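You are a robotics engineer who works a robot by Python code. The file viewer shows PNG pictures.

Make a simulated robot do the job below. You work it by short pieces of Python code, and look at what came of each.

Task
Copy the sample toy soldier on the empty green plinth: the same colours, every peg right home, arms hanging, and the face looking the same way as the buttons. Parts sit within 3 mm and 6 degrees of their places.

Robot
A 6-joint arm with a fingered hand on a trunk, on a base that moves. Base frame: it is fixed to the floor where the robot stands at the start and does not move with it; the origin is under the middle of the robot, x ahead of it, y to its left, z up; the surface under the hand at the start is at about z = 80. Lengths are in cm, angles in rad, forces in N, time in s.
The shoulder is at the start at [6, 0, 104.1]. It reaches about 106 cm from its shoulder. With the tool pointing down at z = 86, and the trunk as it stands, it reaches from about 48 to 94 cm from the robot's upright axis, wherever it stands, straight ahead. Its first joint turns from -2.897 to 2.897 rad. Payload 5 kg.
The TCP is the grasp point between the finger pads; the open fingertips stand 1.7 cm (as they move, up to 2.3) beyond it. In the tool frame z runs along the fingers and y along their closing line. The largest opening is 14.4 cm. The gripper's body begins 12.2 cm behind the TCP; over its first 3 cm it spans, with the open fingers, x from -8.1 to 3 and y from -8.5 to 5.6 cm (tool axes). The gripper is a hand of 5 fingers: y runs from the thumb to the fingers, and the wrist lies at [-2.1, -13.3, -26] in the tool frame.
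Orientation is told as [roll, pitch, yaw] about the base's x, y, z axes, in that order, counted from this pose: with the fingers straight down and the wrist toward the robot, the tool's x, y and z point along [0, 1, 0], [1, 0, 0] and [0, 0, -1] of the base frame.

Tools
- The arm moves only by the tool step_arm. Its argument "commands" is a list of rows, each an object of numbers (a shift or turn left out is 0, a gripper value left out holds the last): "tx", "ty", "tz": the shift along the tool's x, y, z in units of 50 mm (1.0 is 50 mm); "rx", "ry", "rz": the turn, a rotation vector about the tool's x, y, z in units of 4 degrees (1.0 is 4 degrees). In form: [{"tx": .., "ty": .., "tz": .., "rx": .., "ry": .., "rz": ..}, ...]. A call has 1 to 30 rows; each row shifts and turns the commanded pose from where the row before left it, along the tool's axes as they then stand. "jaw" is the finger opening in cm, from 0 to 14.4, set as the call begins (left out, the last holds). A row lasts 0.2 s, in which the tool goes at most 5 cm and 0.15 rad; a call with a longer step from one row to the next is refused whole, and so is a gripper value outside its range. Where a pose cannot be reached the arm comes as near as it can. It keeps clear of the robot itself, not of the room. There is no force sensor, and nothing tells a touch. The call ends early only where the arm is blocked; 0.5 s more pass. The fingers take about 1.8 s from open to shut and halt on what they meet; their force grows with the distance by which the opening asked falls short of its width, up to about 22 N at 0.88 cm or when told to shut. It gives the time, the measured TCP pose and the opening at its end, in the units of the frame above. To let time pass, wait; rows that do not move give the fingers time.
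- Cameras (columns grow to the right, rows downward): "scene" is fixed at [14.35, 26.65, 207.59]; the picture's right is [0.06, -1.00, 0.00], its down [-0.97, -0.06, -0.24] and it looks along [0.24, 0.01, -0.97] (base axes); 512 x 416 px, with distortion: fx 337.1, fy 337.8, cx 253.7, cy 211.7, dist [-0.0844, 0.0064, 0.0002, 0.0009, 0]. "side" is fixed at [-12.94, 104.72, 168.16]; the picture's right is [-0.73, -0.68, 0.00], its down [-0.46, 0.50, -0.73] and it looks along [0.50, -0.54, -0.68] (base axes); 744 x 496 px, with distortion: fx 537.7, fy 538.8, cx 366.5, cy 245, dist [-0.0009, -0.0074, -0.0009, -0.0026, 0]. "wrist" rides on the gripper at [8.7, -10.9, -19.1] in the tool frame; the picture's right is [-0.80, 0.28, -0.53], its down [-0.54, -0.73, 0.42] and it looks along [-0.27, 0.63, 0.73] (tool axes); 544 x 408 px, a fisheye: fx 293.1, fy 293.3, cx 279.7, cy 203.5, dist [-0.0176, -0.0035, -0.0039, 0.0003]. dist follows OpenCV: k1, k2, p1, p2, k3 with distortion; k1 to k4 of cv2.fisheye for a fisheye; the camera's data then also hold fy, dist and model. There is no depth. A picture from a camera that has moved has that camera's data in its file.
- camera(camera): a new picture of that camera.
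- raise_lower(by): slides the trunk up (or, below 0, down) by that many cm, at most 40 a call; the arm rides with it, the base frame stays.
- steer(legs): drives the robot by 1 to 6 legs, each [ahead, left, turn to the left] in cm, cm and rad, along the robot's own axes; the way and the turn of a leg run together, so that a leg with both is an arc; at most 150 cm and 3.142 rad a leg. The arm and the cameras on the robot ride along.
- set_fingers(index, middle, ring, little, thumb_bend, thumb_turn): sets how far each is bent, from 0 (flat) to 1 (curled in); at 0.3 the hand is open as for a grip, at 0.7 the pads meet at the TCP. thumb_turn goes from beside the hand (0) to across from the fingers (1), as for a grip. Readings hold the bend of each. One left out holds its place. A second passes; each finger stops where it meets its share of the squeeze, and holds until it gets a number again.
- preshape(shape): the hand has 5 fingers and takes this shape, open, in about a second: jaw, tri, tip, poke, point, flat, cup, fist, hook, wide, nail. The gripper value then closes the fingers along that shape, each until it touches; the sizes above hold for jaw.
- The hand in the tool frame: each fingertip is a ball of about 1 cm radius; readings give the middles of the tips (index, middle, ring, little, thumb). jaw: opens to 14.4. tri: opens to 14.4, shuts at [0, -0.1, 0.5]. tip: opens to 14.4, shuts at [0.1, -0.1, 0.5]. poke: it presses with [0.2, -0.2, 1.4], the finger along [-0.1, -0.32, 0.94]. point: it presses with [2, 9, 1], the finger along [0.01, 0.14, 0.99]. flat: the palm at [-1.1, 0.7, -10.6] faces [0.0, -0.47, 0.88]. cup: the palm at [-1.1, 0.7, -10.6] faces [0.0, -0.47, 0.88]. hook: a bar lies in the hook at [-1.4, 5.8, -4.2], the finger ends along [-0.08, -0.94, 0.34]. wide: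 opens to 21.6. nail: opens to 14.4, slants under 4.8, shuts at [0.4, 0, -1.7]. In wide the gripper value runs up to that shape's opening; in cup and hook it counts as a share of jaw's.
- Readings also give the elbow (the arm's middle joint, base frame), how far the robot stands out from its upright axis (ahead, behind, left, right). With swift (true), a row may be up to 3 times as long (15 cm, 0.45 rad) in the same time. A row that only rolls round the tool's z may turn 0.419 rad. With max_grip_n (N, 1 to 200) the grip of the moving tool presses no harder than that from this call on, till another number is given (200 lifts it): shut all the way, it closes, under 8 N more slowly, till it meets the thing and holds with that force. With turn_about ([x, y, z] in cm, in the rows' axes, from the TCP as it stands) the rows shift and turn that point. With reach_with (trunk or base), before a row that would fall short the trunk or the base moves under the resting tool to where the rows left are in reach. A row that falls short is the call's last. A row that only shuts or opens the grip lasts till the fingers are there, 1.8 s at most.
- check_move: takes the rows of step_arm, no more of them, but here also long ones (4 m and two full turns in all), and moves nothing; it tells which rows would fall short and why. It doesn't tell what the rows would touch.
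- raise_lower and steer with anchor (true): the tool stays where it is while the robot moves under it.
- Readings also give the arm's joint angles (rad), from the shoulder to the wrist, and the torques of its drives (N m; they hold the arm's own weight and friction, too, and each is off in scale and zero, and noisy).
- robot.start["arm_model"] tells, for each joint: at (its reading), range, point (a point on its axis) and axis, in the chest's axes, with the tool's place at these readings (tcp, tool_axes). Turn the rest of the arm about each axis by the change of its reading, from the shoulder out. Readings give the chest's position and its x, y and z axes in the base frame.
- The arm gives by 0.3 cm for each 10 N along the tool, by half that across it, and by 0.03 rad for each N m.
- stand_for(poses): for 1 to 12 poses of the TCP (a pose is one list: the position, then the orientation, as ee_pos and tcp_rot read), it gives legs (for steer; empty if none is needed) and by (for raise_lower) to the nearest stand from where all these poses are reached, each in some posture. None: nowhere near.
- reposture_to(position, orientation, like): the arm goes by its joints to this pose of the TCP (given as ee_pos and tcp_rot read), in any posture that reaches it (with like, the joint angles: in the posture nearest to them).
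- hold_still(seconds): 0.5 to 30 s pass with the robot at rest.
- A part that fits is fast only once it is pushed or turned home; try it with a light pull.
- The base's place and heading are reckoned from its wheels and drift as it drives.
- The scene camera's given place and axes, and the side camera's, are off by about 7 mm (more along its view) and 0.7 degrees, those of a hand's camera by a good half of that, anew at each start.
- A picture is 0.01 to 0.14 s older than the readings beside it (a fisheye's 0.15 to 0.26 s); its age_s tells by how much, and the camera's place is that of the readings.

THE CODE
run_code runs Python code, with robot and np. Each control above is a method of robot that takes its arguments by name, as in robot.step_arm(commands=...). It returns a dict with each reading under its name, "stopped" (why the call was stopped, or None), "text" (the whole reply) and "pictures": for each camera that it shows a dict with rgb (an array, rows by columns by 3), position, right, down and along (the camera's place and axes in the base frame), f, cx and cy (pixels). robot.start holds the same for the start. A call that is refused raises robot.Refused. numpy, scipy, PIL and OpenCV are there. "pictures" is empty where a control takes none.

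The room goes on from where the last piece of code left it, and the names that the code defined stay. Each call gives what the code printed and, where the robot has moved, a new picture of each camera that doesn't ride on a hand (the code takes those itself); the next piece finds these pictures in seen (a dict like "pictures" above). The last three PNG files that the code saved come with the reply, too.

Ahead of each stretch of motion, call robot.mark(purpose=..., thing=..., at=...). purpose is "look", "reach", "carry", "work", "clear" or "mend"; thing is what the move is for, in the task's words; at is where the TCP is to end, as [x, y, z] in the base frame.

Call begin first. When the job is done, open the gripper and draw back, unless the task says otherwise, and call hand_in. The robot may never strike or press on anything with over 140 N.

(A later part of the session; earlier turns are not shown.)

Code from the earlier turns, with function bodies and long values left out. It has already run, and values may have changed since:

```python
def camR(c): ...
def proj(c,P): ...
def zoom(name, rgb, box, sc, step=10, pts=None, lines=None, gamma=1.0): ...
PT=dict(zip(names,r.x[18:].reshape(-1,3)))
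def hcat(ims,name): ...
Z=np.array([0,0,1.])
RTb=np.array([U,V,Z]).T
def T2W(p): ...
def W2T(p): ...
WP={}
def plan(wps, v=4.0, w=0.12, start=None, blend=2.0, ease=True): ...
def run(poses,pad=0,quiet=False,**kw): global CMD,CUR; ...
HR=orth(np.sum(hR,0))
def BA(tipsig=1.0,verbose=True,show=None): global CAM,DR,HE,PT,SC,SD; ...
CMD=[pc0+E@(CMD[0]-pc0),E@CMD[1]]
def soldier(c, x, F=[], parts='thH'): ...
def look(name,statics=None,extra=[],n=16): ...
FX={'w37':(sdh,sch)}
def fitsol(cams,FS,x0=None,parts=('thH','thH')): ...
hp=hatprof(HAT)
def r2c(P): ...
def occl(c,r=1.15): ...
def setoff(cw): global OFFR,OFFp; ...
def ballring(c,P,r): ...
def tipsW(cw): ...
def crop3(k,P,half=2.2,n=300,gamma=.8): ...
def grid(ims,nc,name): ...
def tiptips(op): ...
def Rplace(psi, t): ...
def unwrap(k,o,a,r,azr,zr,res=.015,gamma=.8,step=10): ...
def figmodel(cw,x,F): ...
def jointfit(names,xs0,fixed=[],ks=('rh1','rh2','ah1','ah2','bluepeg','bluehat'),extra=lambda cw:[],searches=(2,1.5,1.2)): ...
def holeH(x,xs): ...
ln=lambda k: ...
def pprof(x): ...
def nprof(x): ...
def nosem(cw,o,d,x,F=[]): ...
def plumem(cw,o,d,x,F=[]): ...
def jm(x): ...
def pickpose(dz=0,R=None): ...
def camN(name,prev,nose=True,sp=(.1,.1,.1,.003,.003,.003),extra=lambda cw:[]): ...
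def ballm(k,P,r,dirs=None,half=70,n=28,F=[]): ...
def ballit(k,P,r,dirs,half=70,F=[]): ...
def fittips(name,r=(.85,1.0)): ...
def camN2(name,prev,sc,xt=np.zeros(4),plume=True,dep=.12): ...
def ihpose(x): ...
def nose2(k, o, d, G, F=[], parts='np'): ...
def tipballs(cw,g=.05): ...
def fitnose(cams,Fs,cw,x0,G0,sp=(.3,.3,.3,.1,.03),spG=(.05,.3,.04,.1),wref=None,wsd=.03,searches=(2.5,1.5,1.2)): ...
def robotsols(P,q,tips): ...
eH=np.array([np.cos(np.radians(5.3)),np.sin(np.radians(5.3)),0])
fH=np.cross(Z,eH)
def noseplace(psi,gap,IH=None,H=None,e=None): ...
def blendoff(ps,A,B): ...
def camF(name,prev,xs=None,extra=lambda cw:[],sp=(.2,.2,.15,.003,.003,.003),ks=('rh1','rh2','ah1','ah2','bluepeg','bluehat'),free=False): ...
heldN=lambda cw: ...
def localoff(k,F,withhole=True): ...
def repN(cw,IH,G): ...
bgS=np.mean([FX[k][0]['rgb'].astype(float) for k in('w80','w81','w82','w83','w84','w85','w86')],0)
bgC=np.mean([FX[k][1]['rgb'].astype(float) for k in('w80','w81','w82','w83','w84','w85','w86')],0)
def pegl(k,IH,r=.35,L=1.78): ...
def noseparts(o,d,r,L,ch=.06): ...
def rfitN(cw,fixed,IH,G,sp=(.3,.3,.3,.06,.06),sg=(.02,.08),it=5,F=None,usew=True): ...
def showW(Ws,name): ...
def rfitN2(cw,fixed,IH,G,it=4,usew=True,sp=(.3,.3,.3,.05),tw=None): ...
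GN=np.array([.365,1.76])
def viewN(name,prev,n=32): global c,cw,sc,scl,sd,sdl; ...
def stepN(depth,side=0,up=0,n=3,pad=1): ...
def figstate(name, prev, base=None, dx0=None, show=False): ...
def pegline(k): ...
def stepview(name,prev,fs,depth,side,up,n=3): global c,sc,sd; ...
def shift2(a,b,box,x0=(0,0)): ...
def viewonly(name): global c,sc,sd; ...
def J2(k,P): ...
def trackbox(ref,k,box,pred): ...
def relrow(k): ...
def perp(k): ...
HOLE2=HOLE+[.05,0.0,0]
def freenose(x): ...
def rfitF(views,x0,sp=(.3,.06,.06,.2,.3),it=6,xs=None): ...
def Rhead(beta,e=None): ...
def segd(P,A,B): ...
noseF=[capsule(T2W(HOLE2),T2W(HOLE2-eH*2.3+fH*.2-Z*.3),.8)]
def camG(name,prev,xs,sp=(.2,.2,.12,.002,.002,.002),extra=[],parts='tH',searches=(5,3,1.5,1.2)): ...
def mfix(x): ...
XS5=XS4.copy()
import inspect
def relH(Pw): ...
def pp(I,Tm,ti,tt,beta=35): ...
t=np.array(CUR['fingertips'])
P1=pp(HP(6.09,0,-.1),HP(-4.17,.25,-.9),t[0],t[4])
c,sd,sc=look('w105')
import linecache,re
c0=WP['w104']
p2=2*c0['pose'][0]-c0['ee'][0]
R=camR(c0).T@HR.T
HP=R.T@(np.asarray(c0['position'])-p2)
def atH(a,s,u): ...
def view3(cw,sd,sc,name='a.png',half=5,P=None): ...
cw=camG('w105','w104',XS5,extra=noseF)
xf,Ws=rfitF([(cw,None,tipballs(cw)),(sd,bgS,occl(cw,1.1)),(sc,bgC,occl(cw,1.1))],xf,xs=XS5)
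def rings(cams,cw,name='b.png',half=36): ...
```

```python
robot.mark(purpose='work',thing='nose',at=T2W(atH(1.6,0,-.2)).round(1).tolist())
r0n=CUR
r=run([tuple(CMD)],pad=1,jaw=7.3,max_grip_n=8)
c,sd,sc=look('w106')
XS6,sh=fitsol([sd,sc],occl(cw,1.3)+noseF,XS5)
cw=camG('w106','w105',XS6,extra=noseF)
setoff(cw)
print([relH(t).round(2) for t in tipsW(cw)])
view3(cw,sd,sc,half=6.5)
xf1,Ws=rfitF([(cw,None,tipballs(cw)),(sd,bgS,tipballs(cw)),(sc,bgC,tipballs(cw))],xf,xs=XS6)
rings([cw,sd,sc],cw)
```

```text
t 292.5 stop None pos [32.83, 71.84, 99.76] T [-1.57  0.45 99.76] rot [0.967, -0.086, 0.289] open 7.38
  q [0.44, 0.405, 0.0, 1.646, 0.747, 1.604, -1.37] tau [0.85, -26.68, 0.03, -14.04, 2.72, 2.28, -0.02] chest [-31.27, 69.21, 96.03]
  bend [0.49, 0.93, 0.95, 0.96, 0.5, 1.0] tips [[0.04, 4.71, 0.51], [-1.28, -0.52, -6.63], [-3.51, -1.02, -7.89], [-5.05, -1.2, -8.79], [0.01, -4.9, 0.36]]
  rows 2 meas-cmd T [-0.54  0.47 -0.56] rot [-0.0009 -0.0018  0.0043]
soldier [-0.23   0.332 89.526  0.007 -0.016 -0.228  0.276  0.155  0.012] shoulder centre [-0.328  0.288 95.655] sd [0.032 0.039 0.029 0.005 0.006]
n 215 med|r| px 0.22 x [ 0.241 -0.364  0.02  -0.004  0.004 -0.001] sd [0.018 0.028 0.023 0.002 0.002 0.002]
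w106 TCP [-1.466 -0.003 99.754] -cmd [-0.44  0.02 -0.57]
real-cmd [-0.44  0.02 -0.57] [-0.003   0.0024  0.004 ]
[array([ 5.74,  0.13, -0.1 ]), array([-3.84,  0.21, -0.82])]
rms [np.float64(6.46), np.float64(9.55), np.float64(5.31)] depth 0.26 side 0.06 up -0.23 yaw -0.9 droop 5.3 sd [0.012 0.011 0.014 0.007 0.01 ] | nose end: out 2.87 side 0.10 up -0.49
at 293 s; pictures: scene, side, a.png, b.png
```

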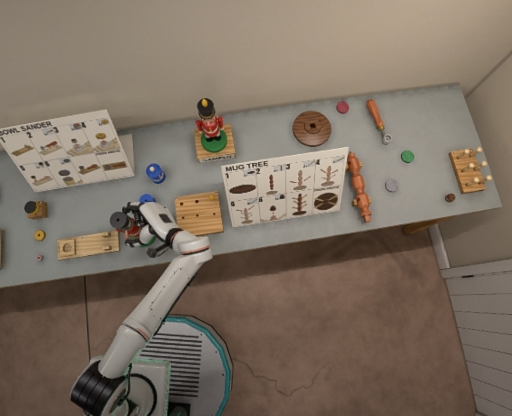

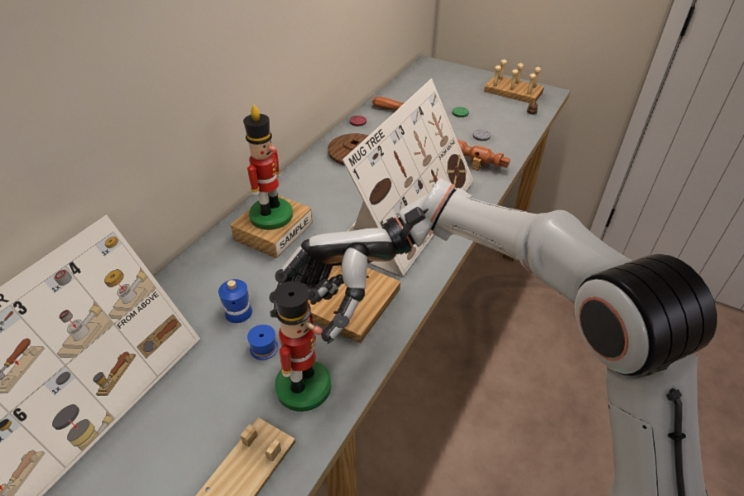

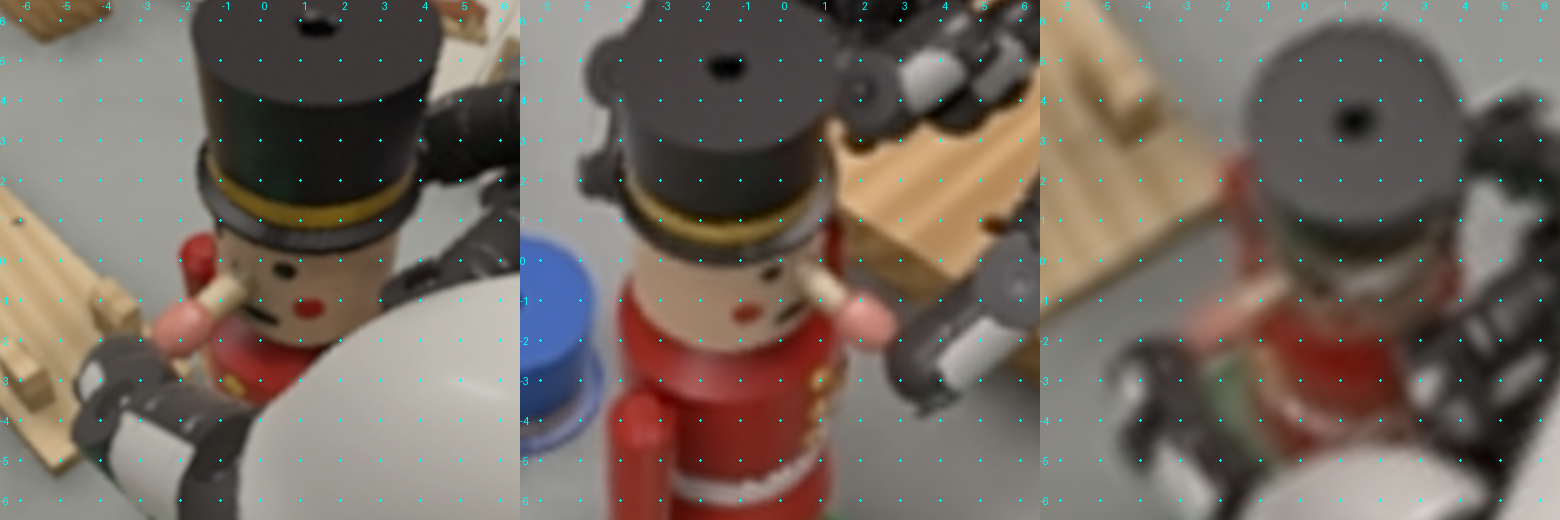

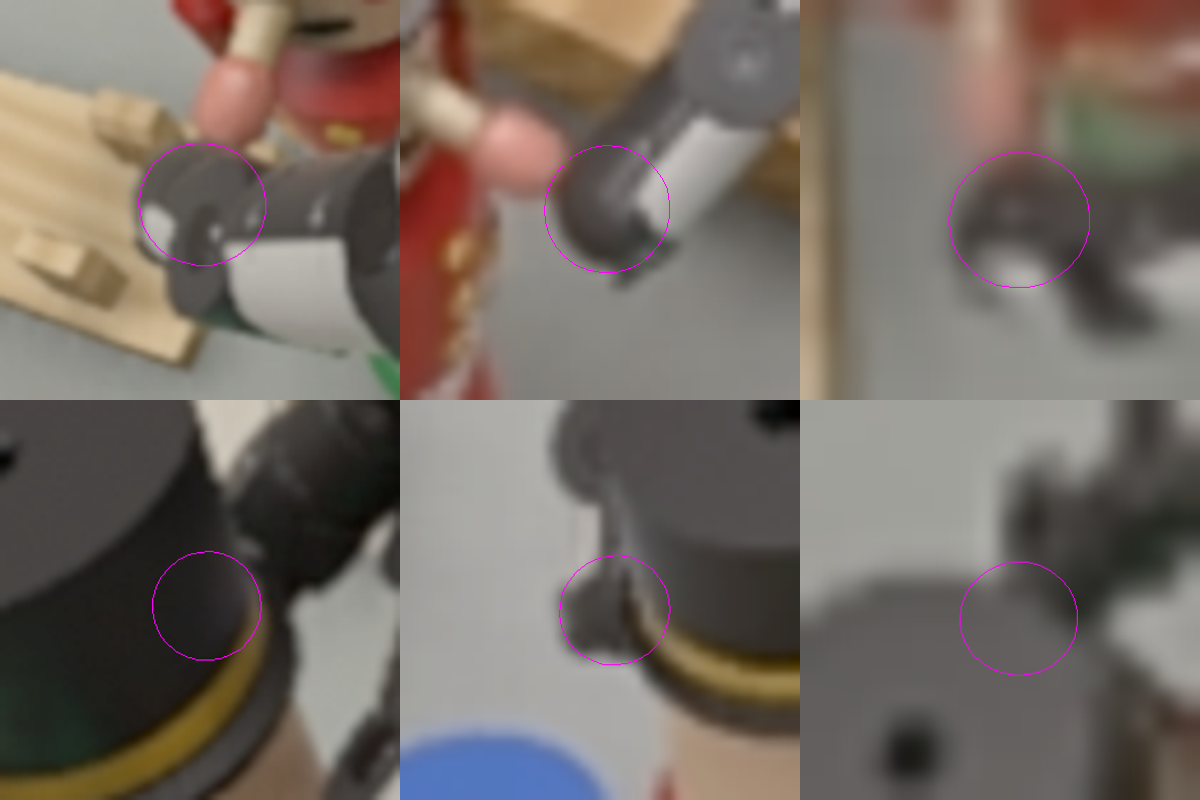

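```python
t=np.array(CUR['fingertips'])
P2=pp(atH(5.89,0.05,-.1),atH(-3.71,.1,-.3),t[0],t[4])
r=run(plan([r2c(P2)],v=.15,w=.02,ease=False),pad=1)
c,sd,sc=look('w107')
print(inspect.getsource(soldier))
XS7,sh=fitsol([sd,sc],occl(cw,1.5)+noseF,XS5)
cw=camG('w107','w106',XS7,extra=noseF)
setoff(cw)
print([relH(t).round(2) for t in tipsW(cw)])
view3(cw,sd,sc,half=5,P=T2W(atH(-.5,0,0)))
xf1,Ws=rfitF([(cw,None,tipballs(cw)),(sd,bgS,tipballs(cw)),(sc,bgC,tipballs(cw))],xf1,xs=XS7)
rings([cw,sd,sc],cw)
```

```text
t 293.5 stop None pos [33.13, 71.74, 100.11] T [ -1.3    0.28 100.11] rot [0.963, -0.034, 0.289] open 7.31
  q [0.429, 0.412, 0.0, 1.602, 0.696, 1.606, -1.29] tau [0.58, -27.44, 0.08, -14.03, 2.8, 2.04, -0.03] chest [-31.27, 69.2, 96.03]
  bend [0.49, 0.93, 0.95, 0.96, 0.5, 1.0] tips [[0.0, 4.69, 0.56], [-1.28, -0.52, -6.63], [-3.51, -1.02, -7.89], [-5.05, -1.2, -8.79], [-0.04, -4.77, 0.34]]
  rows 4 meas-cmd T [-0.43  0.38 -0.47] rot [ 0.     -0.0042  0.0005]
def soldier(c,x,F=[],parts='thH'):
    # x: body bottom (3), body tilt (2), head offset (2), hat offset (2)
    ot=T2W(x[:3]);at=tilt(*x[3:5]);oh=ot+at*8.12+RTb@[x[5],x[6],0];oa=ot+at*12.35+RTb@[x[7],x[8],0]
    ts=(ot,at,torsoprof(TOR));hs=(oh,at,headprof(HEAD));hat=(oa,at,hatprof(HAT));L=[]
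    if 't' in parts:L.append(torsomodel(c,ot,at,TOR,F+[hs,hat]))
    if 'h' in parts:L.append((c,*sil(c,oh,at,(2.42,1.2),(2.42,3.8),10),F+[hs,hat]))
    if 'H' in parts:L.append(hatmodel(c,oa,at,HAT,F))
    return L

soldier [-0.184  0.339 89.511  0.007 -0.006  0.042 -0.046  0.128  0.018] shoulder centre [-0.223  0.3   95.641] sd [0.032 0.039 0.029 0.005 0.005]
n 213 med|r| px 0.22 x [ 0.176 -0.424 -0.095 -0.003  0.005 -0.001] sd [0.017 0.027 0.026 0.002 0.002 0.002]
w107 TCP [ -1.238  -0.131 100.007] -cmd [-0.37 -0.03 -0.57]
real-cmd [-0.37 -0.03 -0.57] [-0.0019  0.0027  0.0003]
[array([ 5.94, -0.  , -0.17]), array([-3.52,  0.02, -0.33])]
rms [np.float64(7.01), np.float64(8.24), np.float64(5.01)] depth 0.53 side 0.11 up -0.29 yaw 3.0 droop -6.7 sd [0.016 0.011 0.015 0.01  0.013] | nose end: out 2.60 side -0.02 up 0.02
at 294 s; pictures: scene, side, a.png, b.png
```

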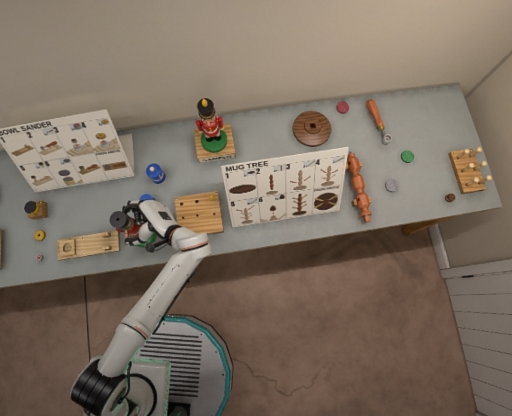

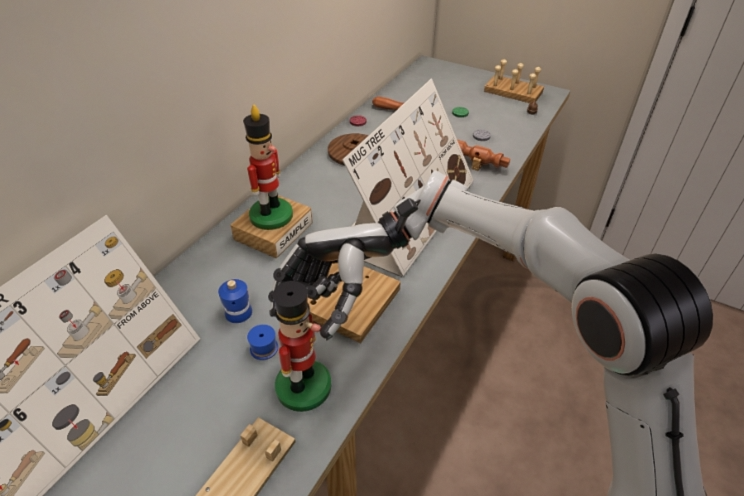

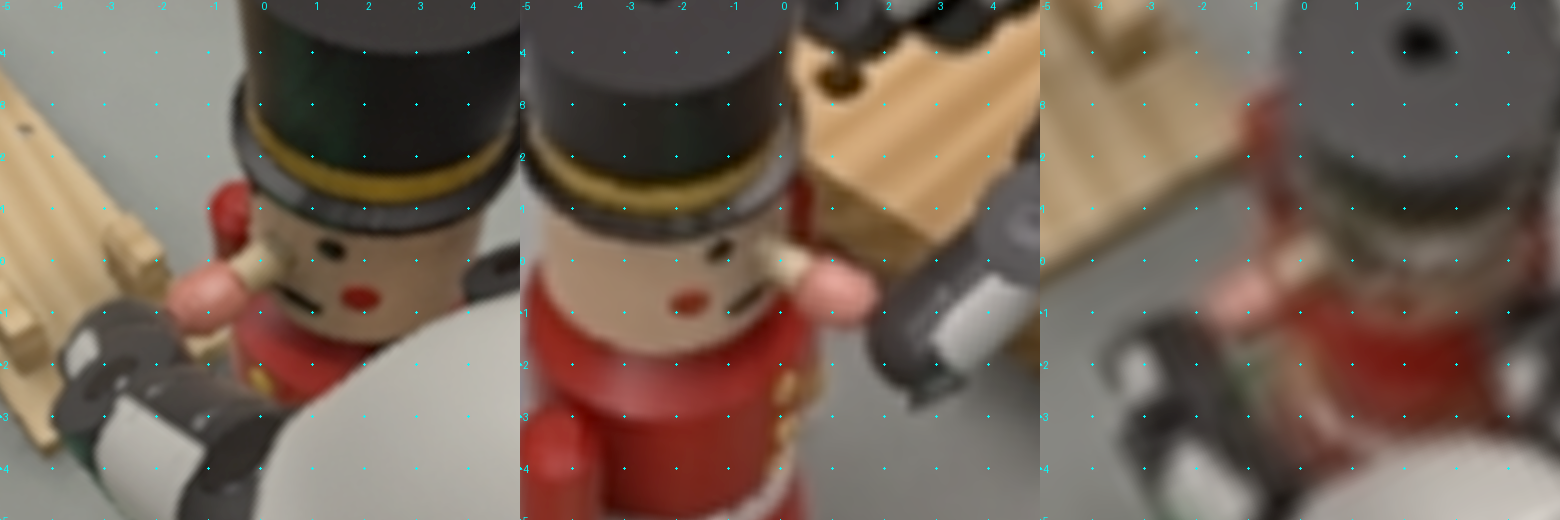

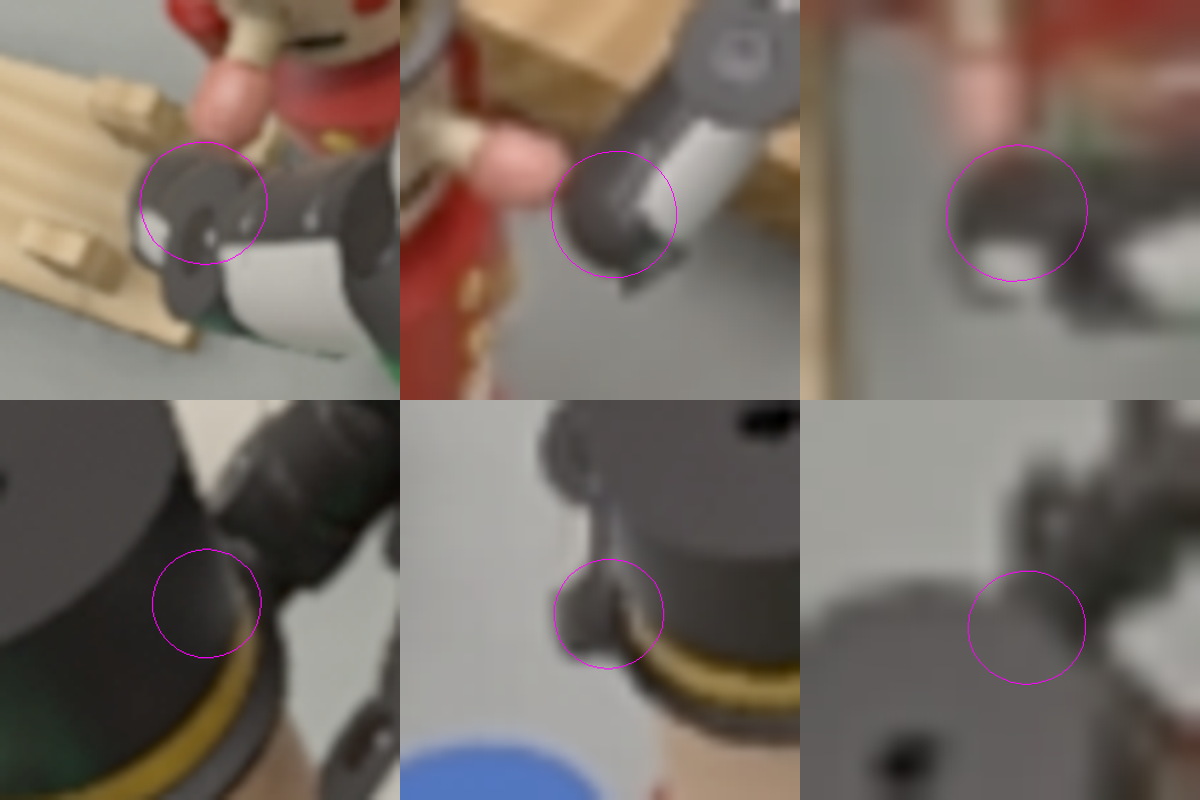

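```python
t=np.array(CUR['fingertips'])
P3=pp(atH(5.92,0.02,-.17),atH(-3.05,.05,-.42),t[0],t[4])
r=run(plan([r2c(P3)],v=.25,w=.02,ease=False),pad=2,jaw=6.8,max_grip_n=8)
c,sd,sc=look('w108')
XS8,sh=fitsol([sd,sc],occl(cw,1.5)+noseF,XS5)
cw=camG('w108','w107',XS8,extra=noseF)
setoff(cw)
print([relH(t).round(2) for t in tipsW(cw)])
view3(cw,sd,sc,half=5,P=T2W(atH(-.5,0,0)))
x0=xf1.copy();x0[0]+=7.31-r['opening'];x0[2]=-.15;x0[4]=-.03;x0[3]=0
xf2,Ws=rfitF([(cw,None,tipballs(cw)),(sd,bgS,tipballs(cw)),(sc,bgC,tipballs(cw))],x0,xs=XS8)
```

```text
t 294.6 stop None pos [33.22, 71.87, 99.77] T [-1.18  0.39 99.77] rot [0.96, -0.039, 0.289] open 6.52
  q [0.428, 0.414, 0.0, 1.606, 0.705, 1.599, -1.299] tau [0.58, -27.1, 0.06, -13.92, 2.81, 2.17, -0.07] chest [-31.27, 69.2, 96.03]
  bend [0.51, 0.93, 0.96, 0.96, 0.52, 1.0] tips [[-0.04, 4.39, 0.62], [-1.33, -0.55, -6.79], [-3.5, -1.02, -7.99], [-5.16, -1.22, -8.75], [0.04, -4.49, 0.39]]
  rows 3 meas-cmd T [-0.54  0.44 -0.76] rot [-0.0028  0.0018  0.0029]
soldier [-0.173  0.349 89.503  0.007 -0.011  0.042 -0.029  0.116  0.013] shoulder centre [-0.241  0.305 95.632] sd [0.031 0.038 0.028 0.005 0.005]
n 212 med|r| px 0.25 x [ 0.346 -0.411  0.059 -0.002  0.004 -0.001] sd [0.018 0.026 0.025 0.002 0.002 0.002]
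w108 TCP [-0.949 -0.064 99.917] -cmd [-0.31 -0.01 -0.61]
real-cmd [-0.31 -0.01 -0.61] [-0.0033  0.0061  0.002 ]
[array([ 5.94,  0.07, -0.3 ]), array([-2.95,  0.14, -0.41])]
rms [np.float64(6.88), np.float64(6.9), np.float64(4.56)] depth 1.49 side -0.16 up 0.16 yaw -9.2 droop 24.8 sd [0.012 0.021 0.026 0.024 0.026] | nose end: out 1.49 side 0.08 up -0.53
at 295 s; pictures: scene, side, a.png
```

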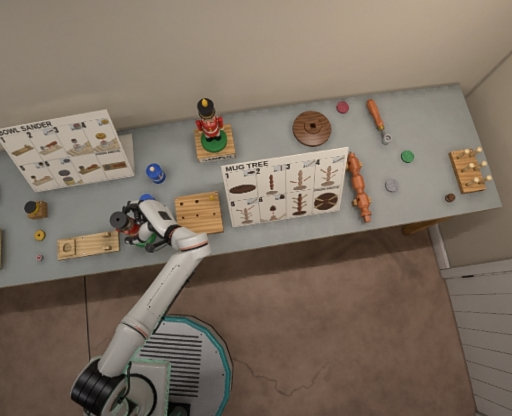

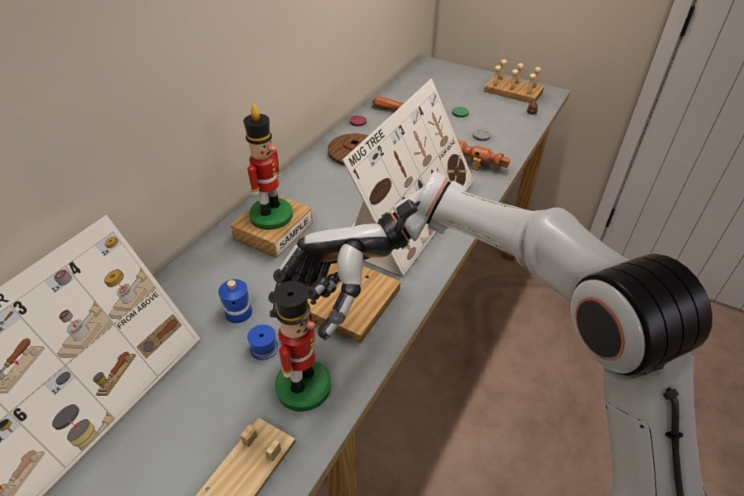

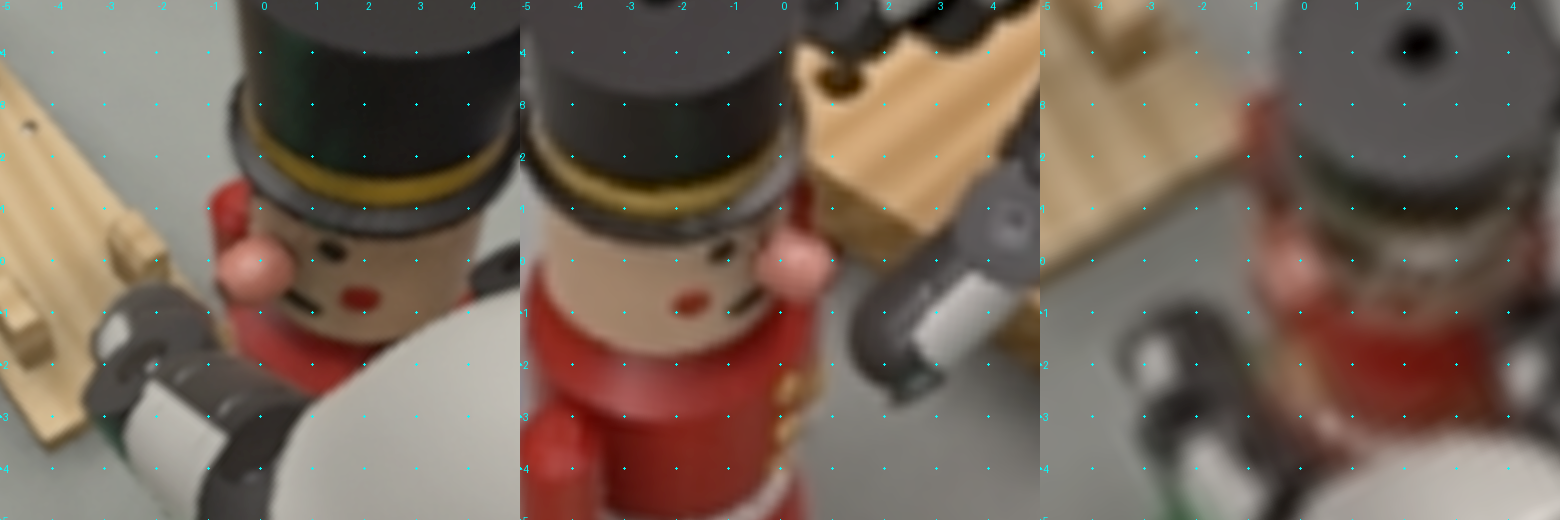

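```python
x0=np.array([1.65,0,-.15,0,0.])
xf2,Ws=rfitF([(cw,None,tipballs(cw)),(sd,bgS,tipballs(cw)),(sc,bgC,tipballs(cw))],x0,sp=(.3,.3,.3,.005,.005),xs=XS8)
showW(Ws,'b.png')
view3(cw,sd,sc,half=2.2,P=T2W(atH(-.7,0,-.1)))
```

```text
rms [np.float64(6.86), np.float64(7.17), np.float64(4.93)] depth 1.59 side -0.08 up -0.10 yaw -0.0 droop -0.1 sd [0.014 0.011 0.017 0.005 0.005] | nose end: out 1.56 side -0.08 up -0.09
at 295 s; pictures: b.png, a.png
```

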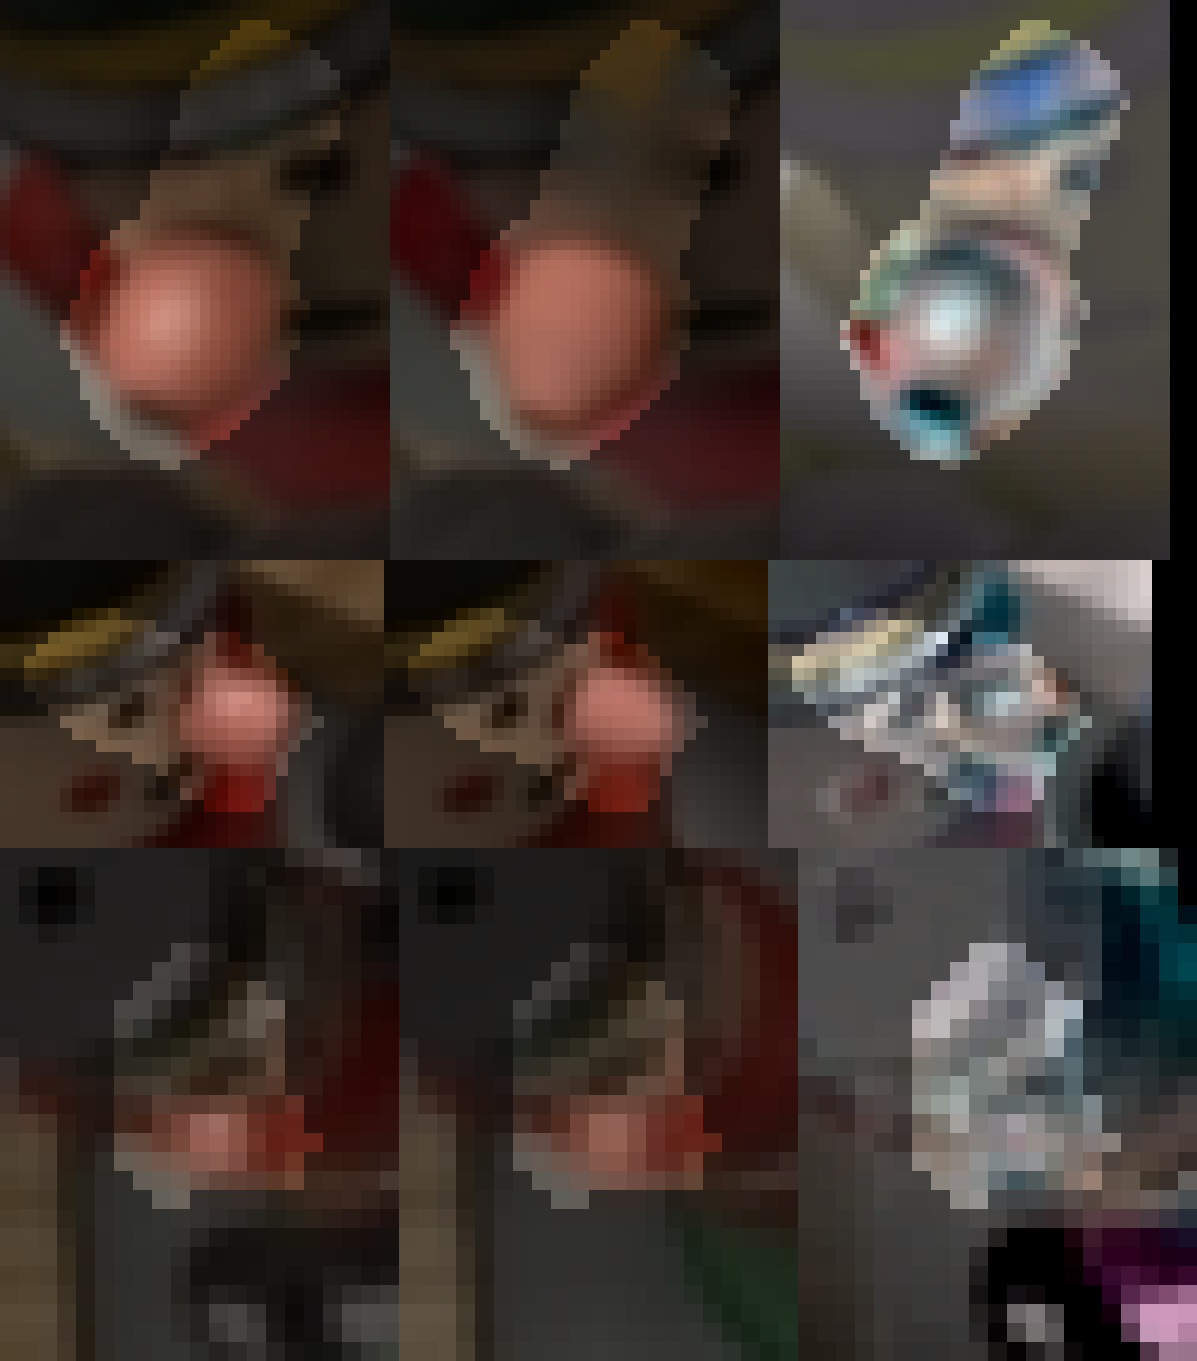

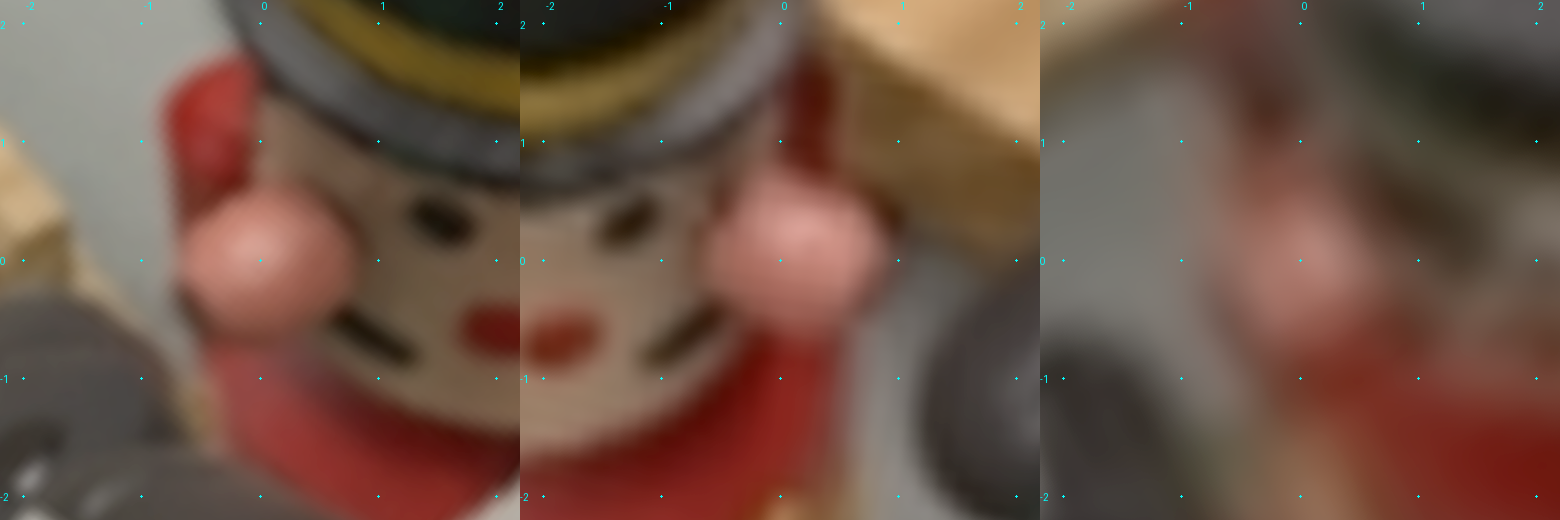

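```python
ims=[]
for nm,a,u in (('w105',-2.0,-.45),('w107',-1.9,-.05),('w108',-.8,-.1)):
    P=T2W(atH(a,0,u))
    ims+= [crop3(CAM[nm],P,half=1.8,n=400,gamma=1),crop3(FX[nm][0],P,half=1.8,n=400,gamma=1),crop3(FX[nm][1],P,half=1.8,n=400,gamma=1)]
grid(ims,3,'a.png')
print(GN)
```

```text
[0.365 1.76 ]
at 295 s; pictures: a.png
```

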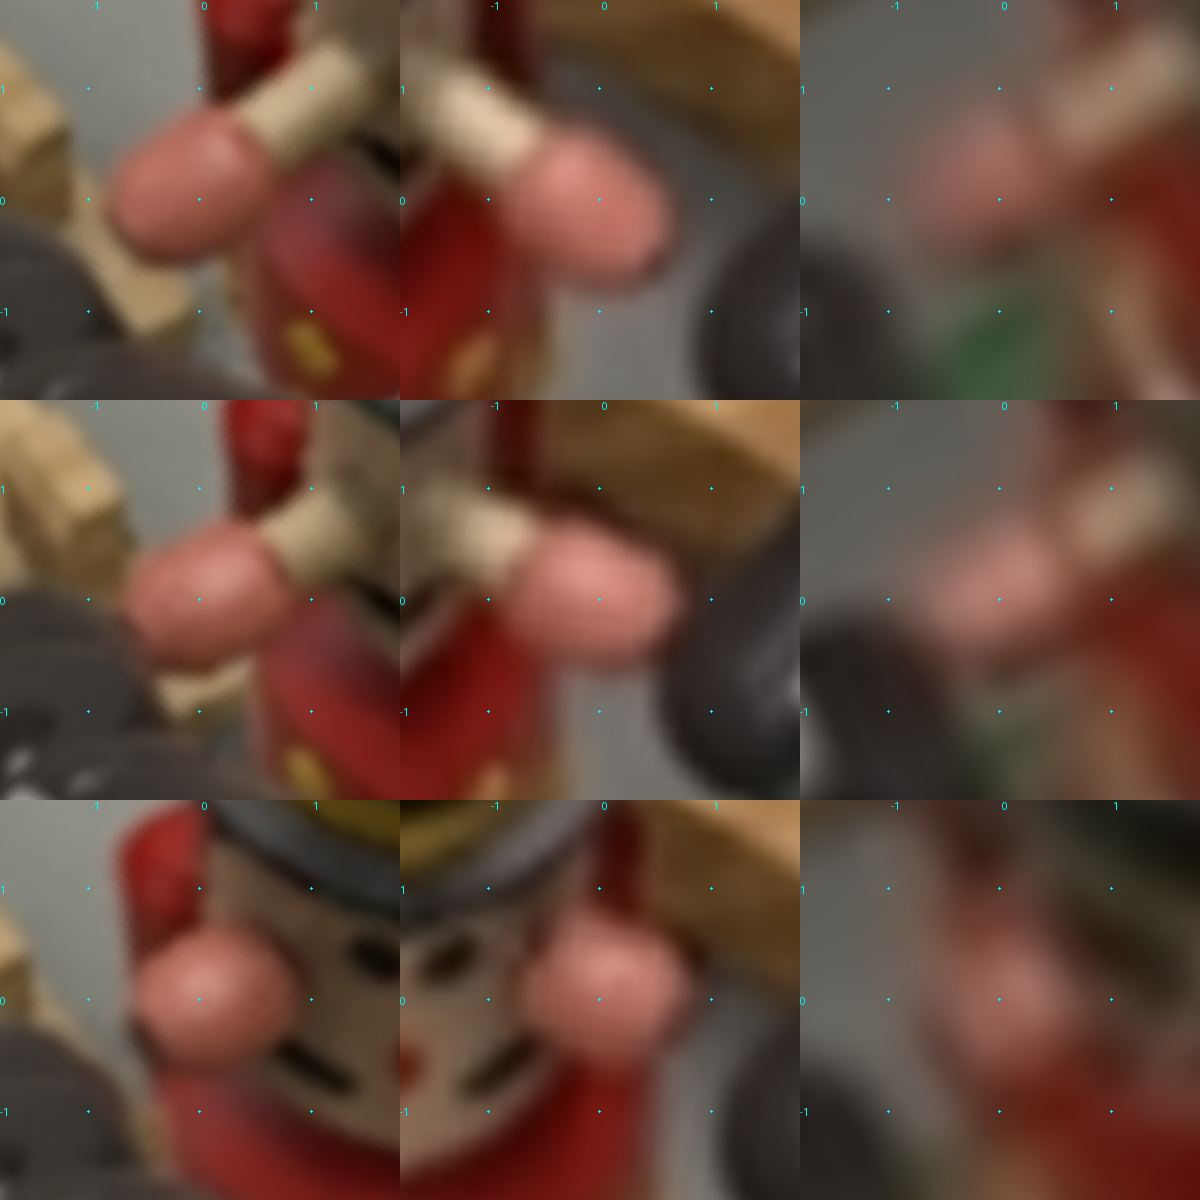

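```python
for d0 in (-.2,-.45):
    x0=np.array([1.7,0,-.3,0,d0])
    xx,Ws=rfitF([(cw,None,tipballs(cw)),(sd,bgS,tipballs(cw)),(sc,bgC,tipballs(cw))],x0,sp=(.3,.3,.3,.3,.5),xs=XS8,it=8)
showW(Ws,'b.png')
sn=PT['snose'];print(W2T(sn))
L=[]
for n,k in CAM.items():
    if 'rgb' not in k: continue
    v=sn-np.array(k['position']);d=np.linalg.norm(v)
    if v@np.array(k['along'])/d<.5: continue
    u=proj(k,sn)[0];h,w=k['rgb'].shape[:2]
    if 10<u[0]<w-10 and 10<u[1]<h-10: L.append((round(d,1),n,(RTb.T@v/d).round(2)))
L.sort(key=lambda a:a[0]);print(L[:40])
```

```text
rms [np.float64(6.95), np.float64(6.57), np.float64(4.96)] depth 1.44 side 0.04 up -0.63 yaw 4.9 droop -33.3 sd [0.02  0.021 0.027 0.019 0.017] | nose end: out 1.42 side -0.08 up 0.30
rms [np.float64(7.47), np.float64(6.56), np.float64(4.7)] depth 1.33 side -0.02 up -0.70 yaw 1.5 droop -39.4 sd [0.021 0.017 0.024 0.016 0.014] | nose end: out 1.40 side -0.06 up 0.46
[ 28.62174109 -31.99850336 105.23332448]
[(np.float64(35.7), 'w11', array([ 0.85, -0.52, -0.08])), (np.float64(36.3), 'w10', array([ 0.84, -0.51, -0.2 ])), (np.float64(39.2), 'w4', array([ 0.78, -0.63, -0.07])), (np.float64(39.2), 'w5', array([ 0.78, -0.63, -0.07])), (np.float64(40.0), 'w3', array([ 0.76, -0.6 , -0.25])), (np.float64(42.6), 'w2', array([ 0.71, -0.56, -0.42])), (np.float64(46.3), 'w0', array([ 0.7 ,  0.5 , -0.51])), (np.float64(47.2), 'w1', array([ 0.83, -0.26, -0.5 ])), (np.float64(53.5), 'w80', array([ 0.93, -0.2 ,  0.32])), (np.float64(53.5), 'w86', array([ 0.92, -0.18,  0.35])), (np.float64(54.5), 'w17', array([ 0.78, -0.6 , -0.19])), (np.float64(54.5), 'w18', array([ 0.78, -0.6 , -0.19])), (np.float64(54.5), 'w19', array([ 0.78, -0.6 , -0.2 ])), (np.float64(54.6), 'w85', array([ 0.9 , -0.18,  0.4 ])), (np.float64(54.8), 'w16',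 array([ 0.77, -0.6 , -0.23])), (np.float64(54.8), 'w82', array([ 0.89, -0.18,  0.41])), (np.float64(54.9), 'w81', array([ 0.9 , -0.17,  0.41])), (np.float64(54.9), 'w83', array([ 0.89, -0.18,  0.41])), (np.float64(55.0), 'w84', array([ 0.89, -0.18,  0.42])), (np.float64(55.3), 'w28', array([ 0.76, -0.59, -0.26])), (np.float64(55.4), 'w29', array([ 0.76, -0.59, -0.27])), (np.float64(55.5), 'w24', array([ 0.76, -0.59, -0.26])), (np.float64(55.7), 'w23', array([ 0.76, -0.59, -0.28])), (np.float64(55.7), 'w74', array([ 0.66, -0.73, -0.2 ])), (np.float64(55.7), 'w75', array([ 0.66, -0.73, -0.2 ])), (np.float64(55.8), 'w12', array([ 0.7 , -0.71, -0.09])), (np.float64(55.8), 'w13', array([ 0.71, -0.71, -0.04])), (np.float64(56.0), 'w27', array([ 0.77, -0.57, -0.29])), (np.float64(56.2), 'w26', array([ 0.77, -0.57, -0.3 ])), (np.float64(56.4), 'w25', array([ 0.76, -0.57, -0.3 ])), (np.float64(56.5), 'w33', array([ 0.75, -0.58, -0.33])), (np.float64(56.5), 'w76', array([ 0.64, -0.74, -0.19])), (np.float64(56.5), 'w77', array([ 0.65, -0.74, -0.19])), (np.float64(56.6), 'w22', array([ 0.75, -0.59, -0.3 ])), (np.float64(57.2), 'w32', array([ 0.74, -0.57, -0.37])), (np.float64(57.7), 't12', array([ 0.68, -0.74, -0.02])), (np.float64(57.7), 'w73', array([ 0.66, -0.71, -0.22])), (np.float64(57.8), 'w9', array([ 0.67, -0.74, -0.04])), (np.float64(57.8), 't8', array([ 0.67, -0.74, -0.02])), (np.float64(57.8), 't9', array([ 0.67, -0.74, -0.02]))]
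at 295 s; pictures: b.png
```

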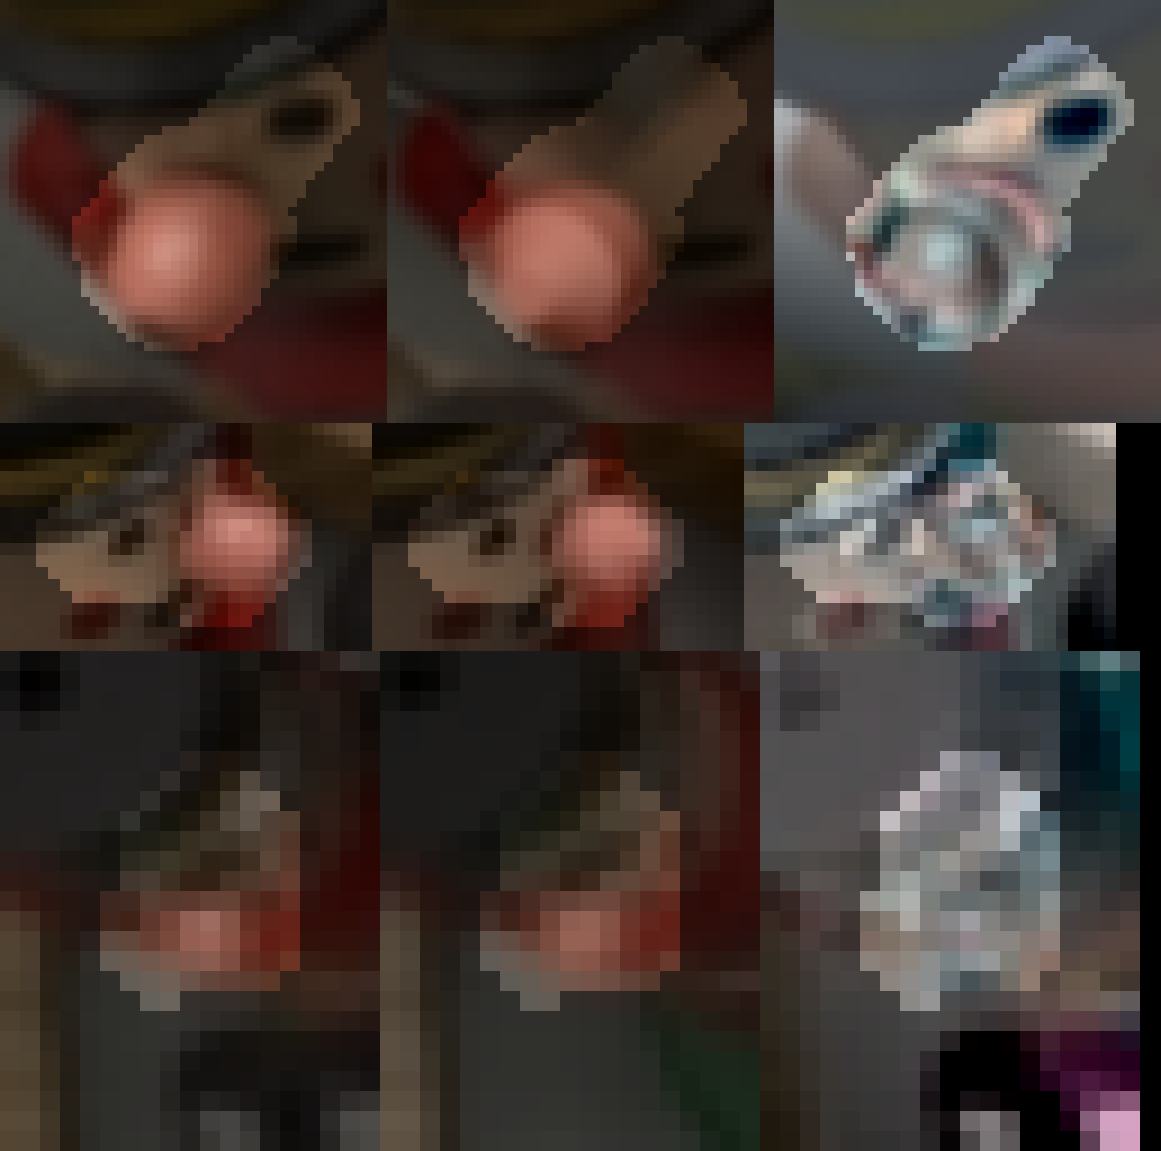

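```python
ims=[crop3(n,sn,half=4,n=400,gamma=.9) for n in ['w11','w10','w4','w3','w2','w0','w1']]+[crop3(sd,sn,half=4,n=400),crop3(sc,sn,half=4,n=400)]
grid(ims,3,'a.png')
```

```text
at 295 s; pictures: a.png
```

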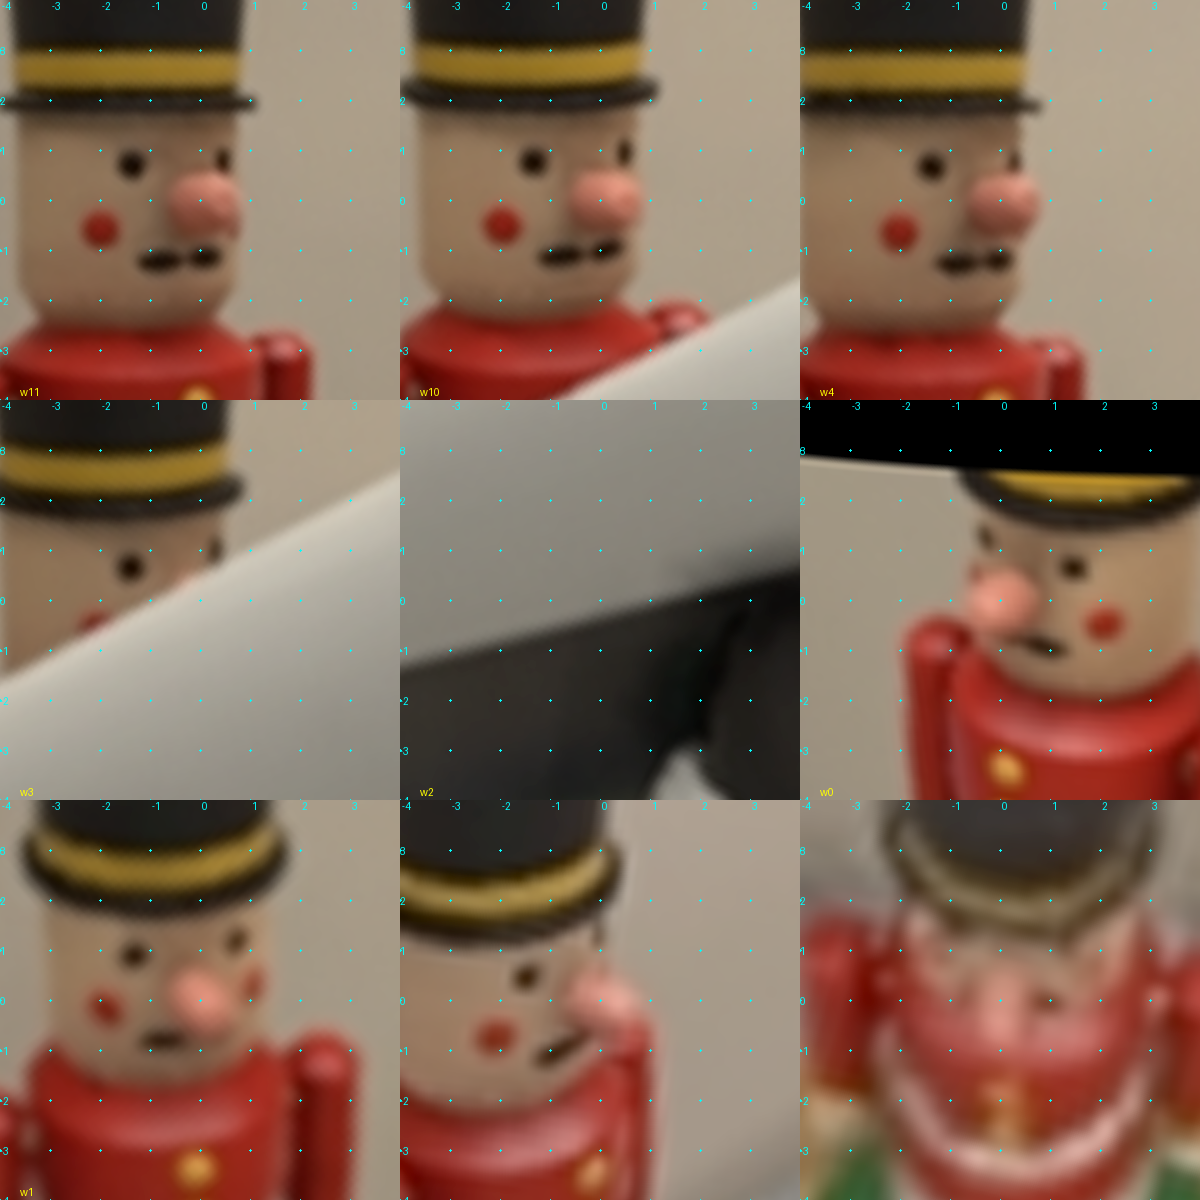

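```python
ims=[crop3(n,sn,half=1.5,n=400,gamma=1) for n in ['w11','w10','w4','w5','w0','w1']]
grid(ims,3,'a.png')
```

```text
at 295 s; pictures: a.png
```

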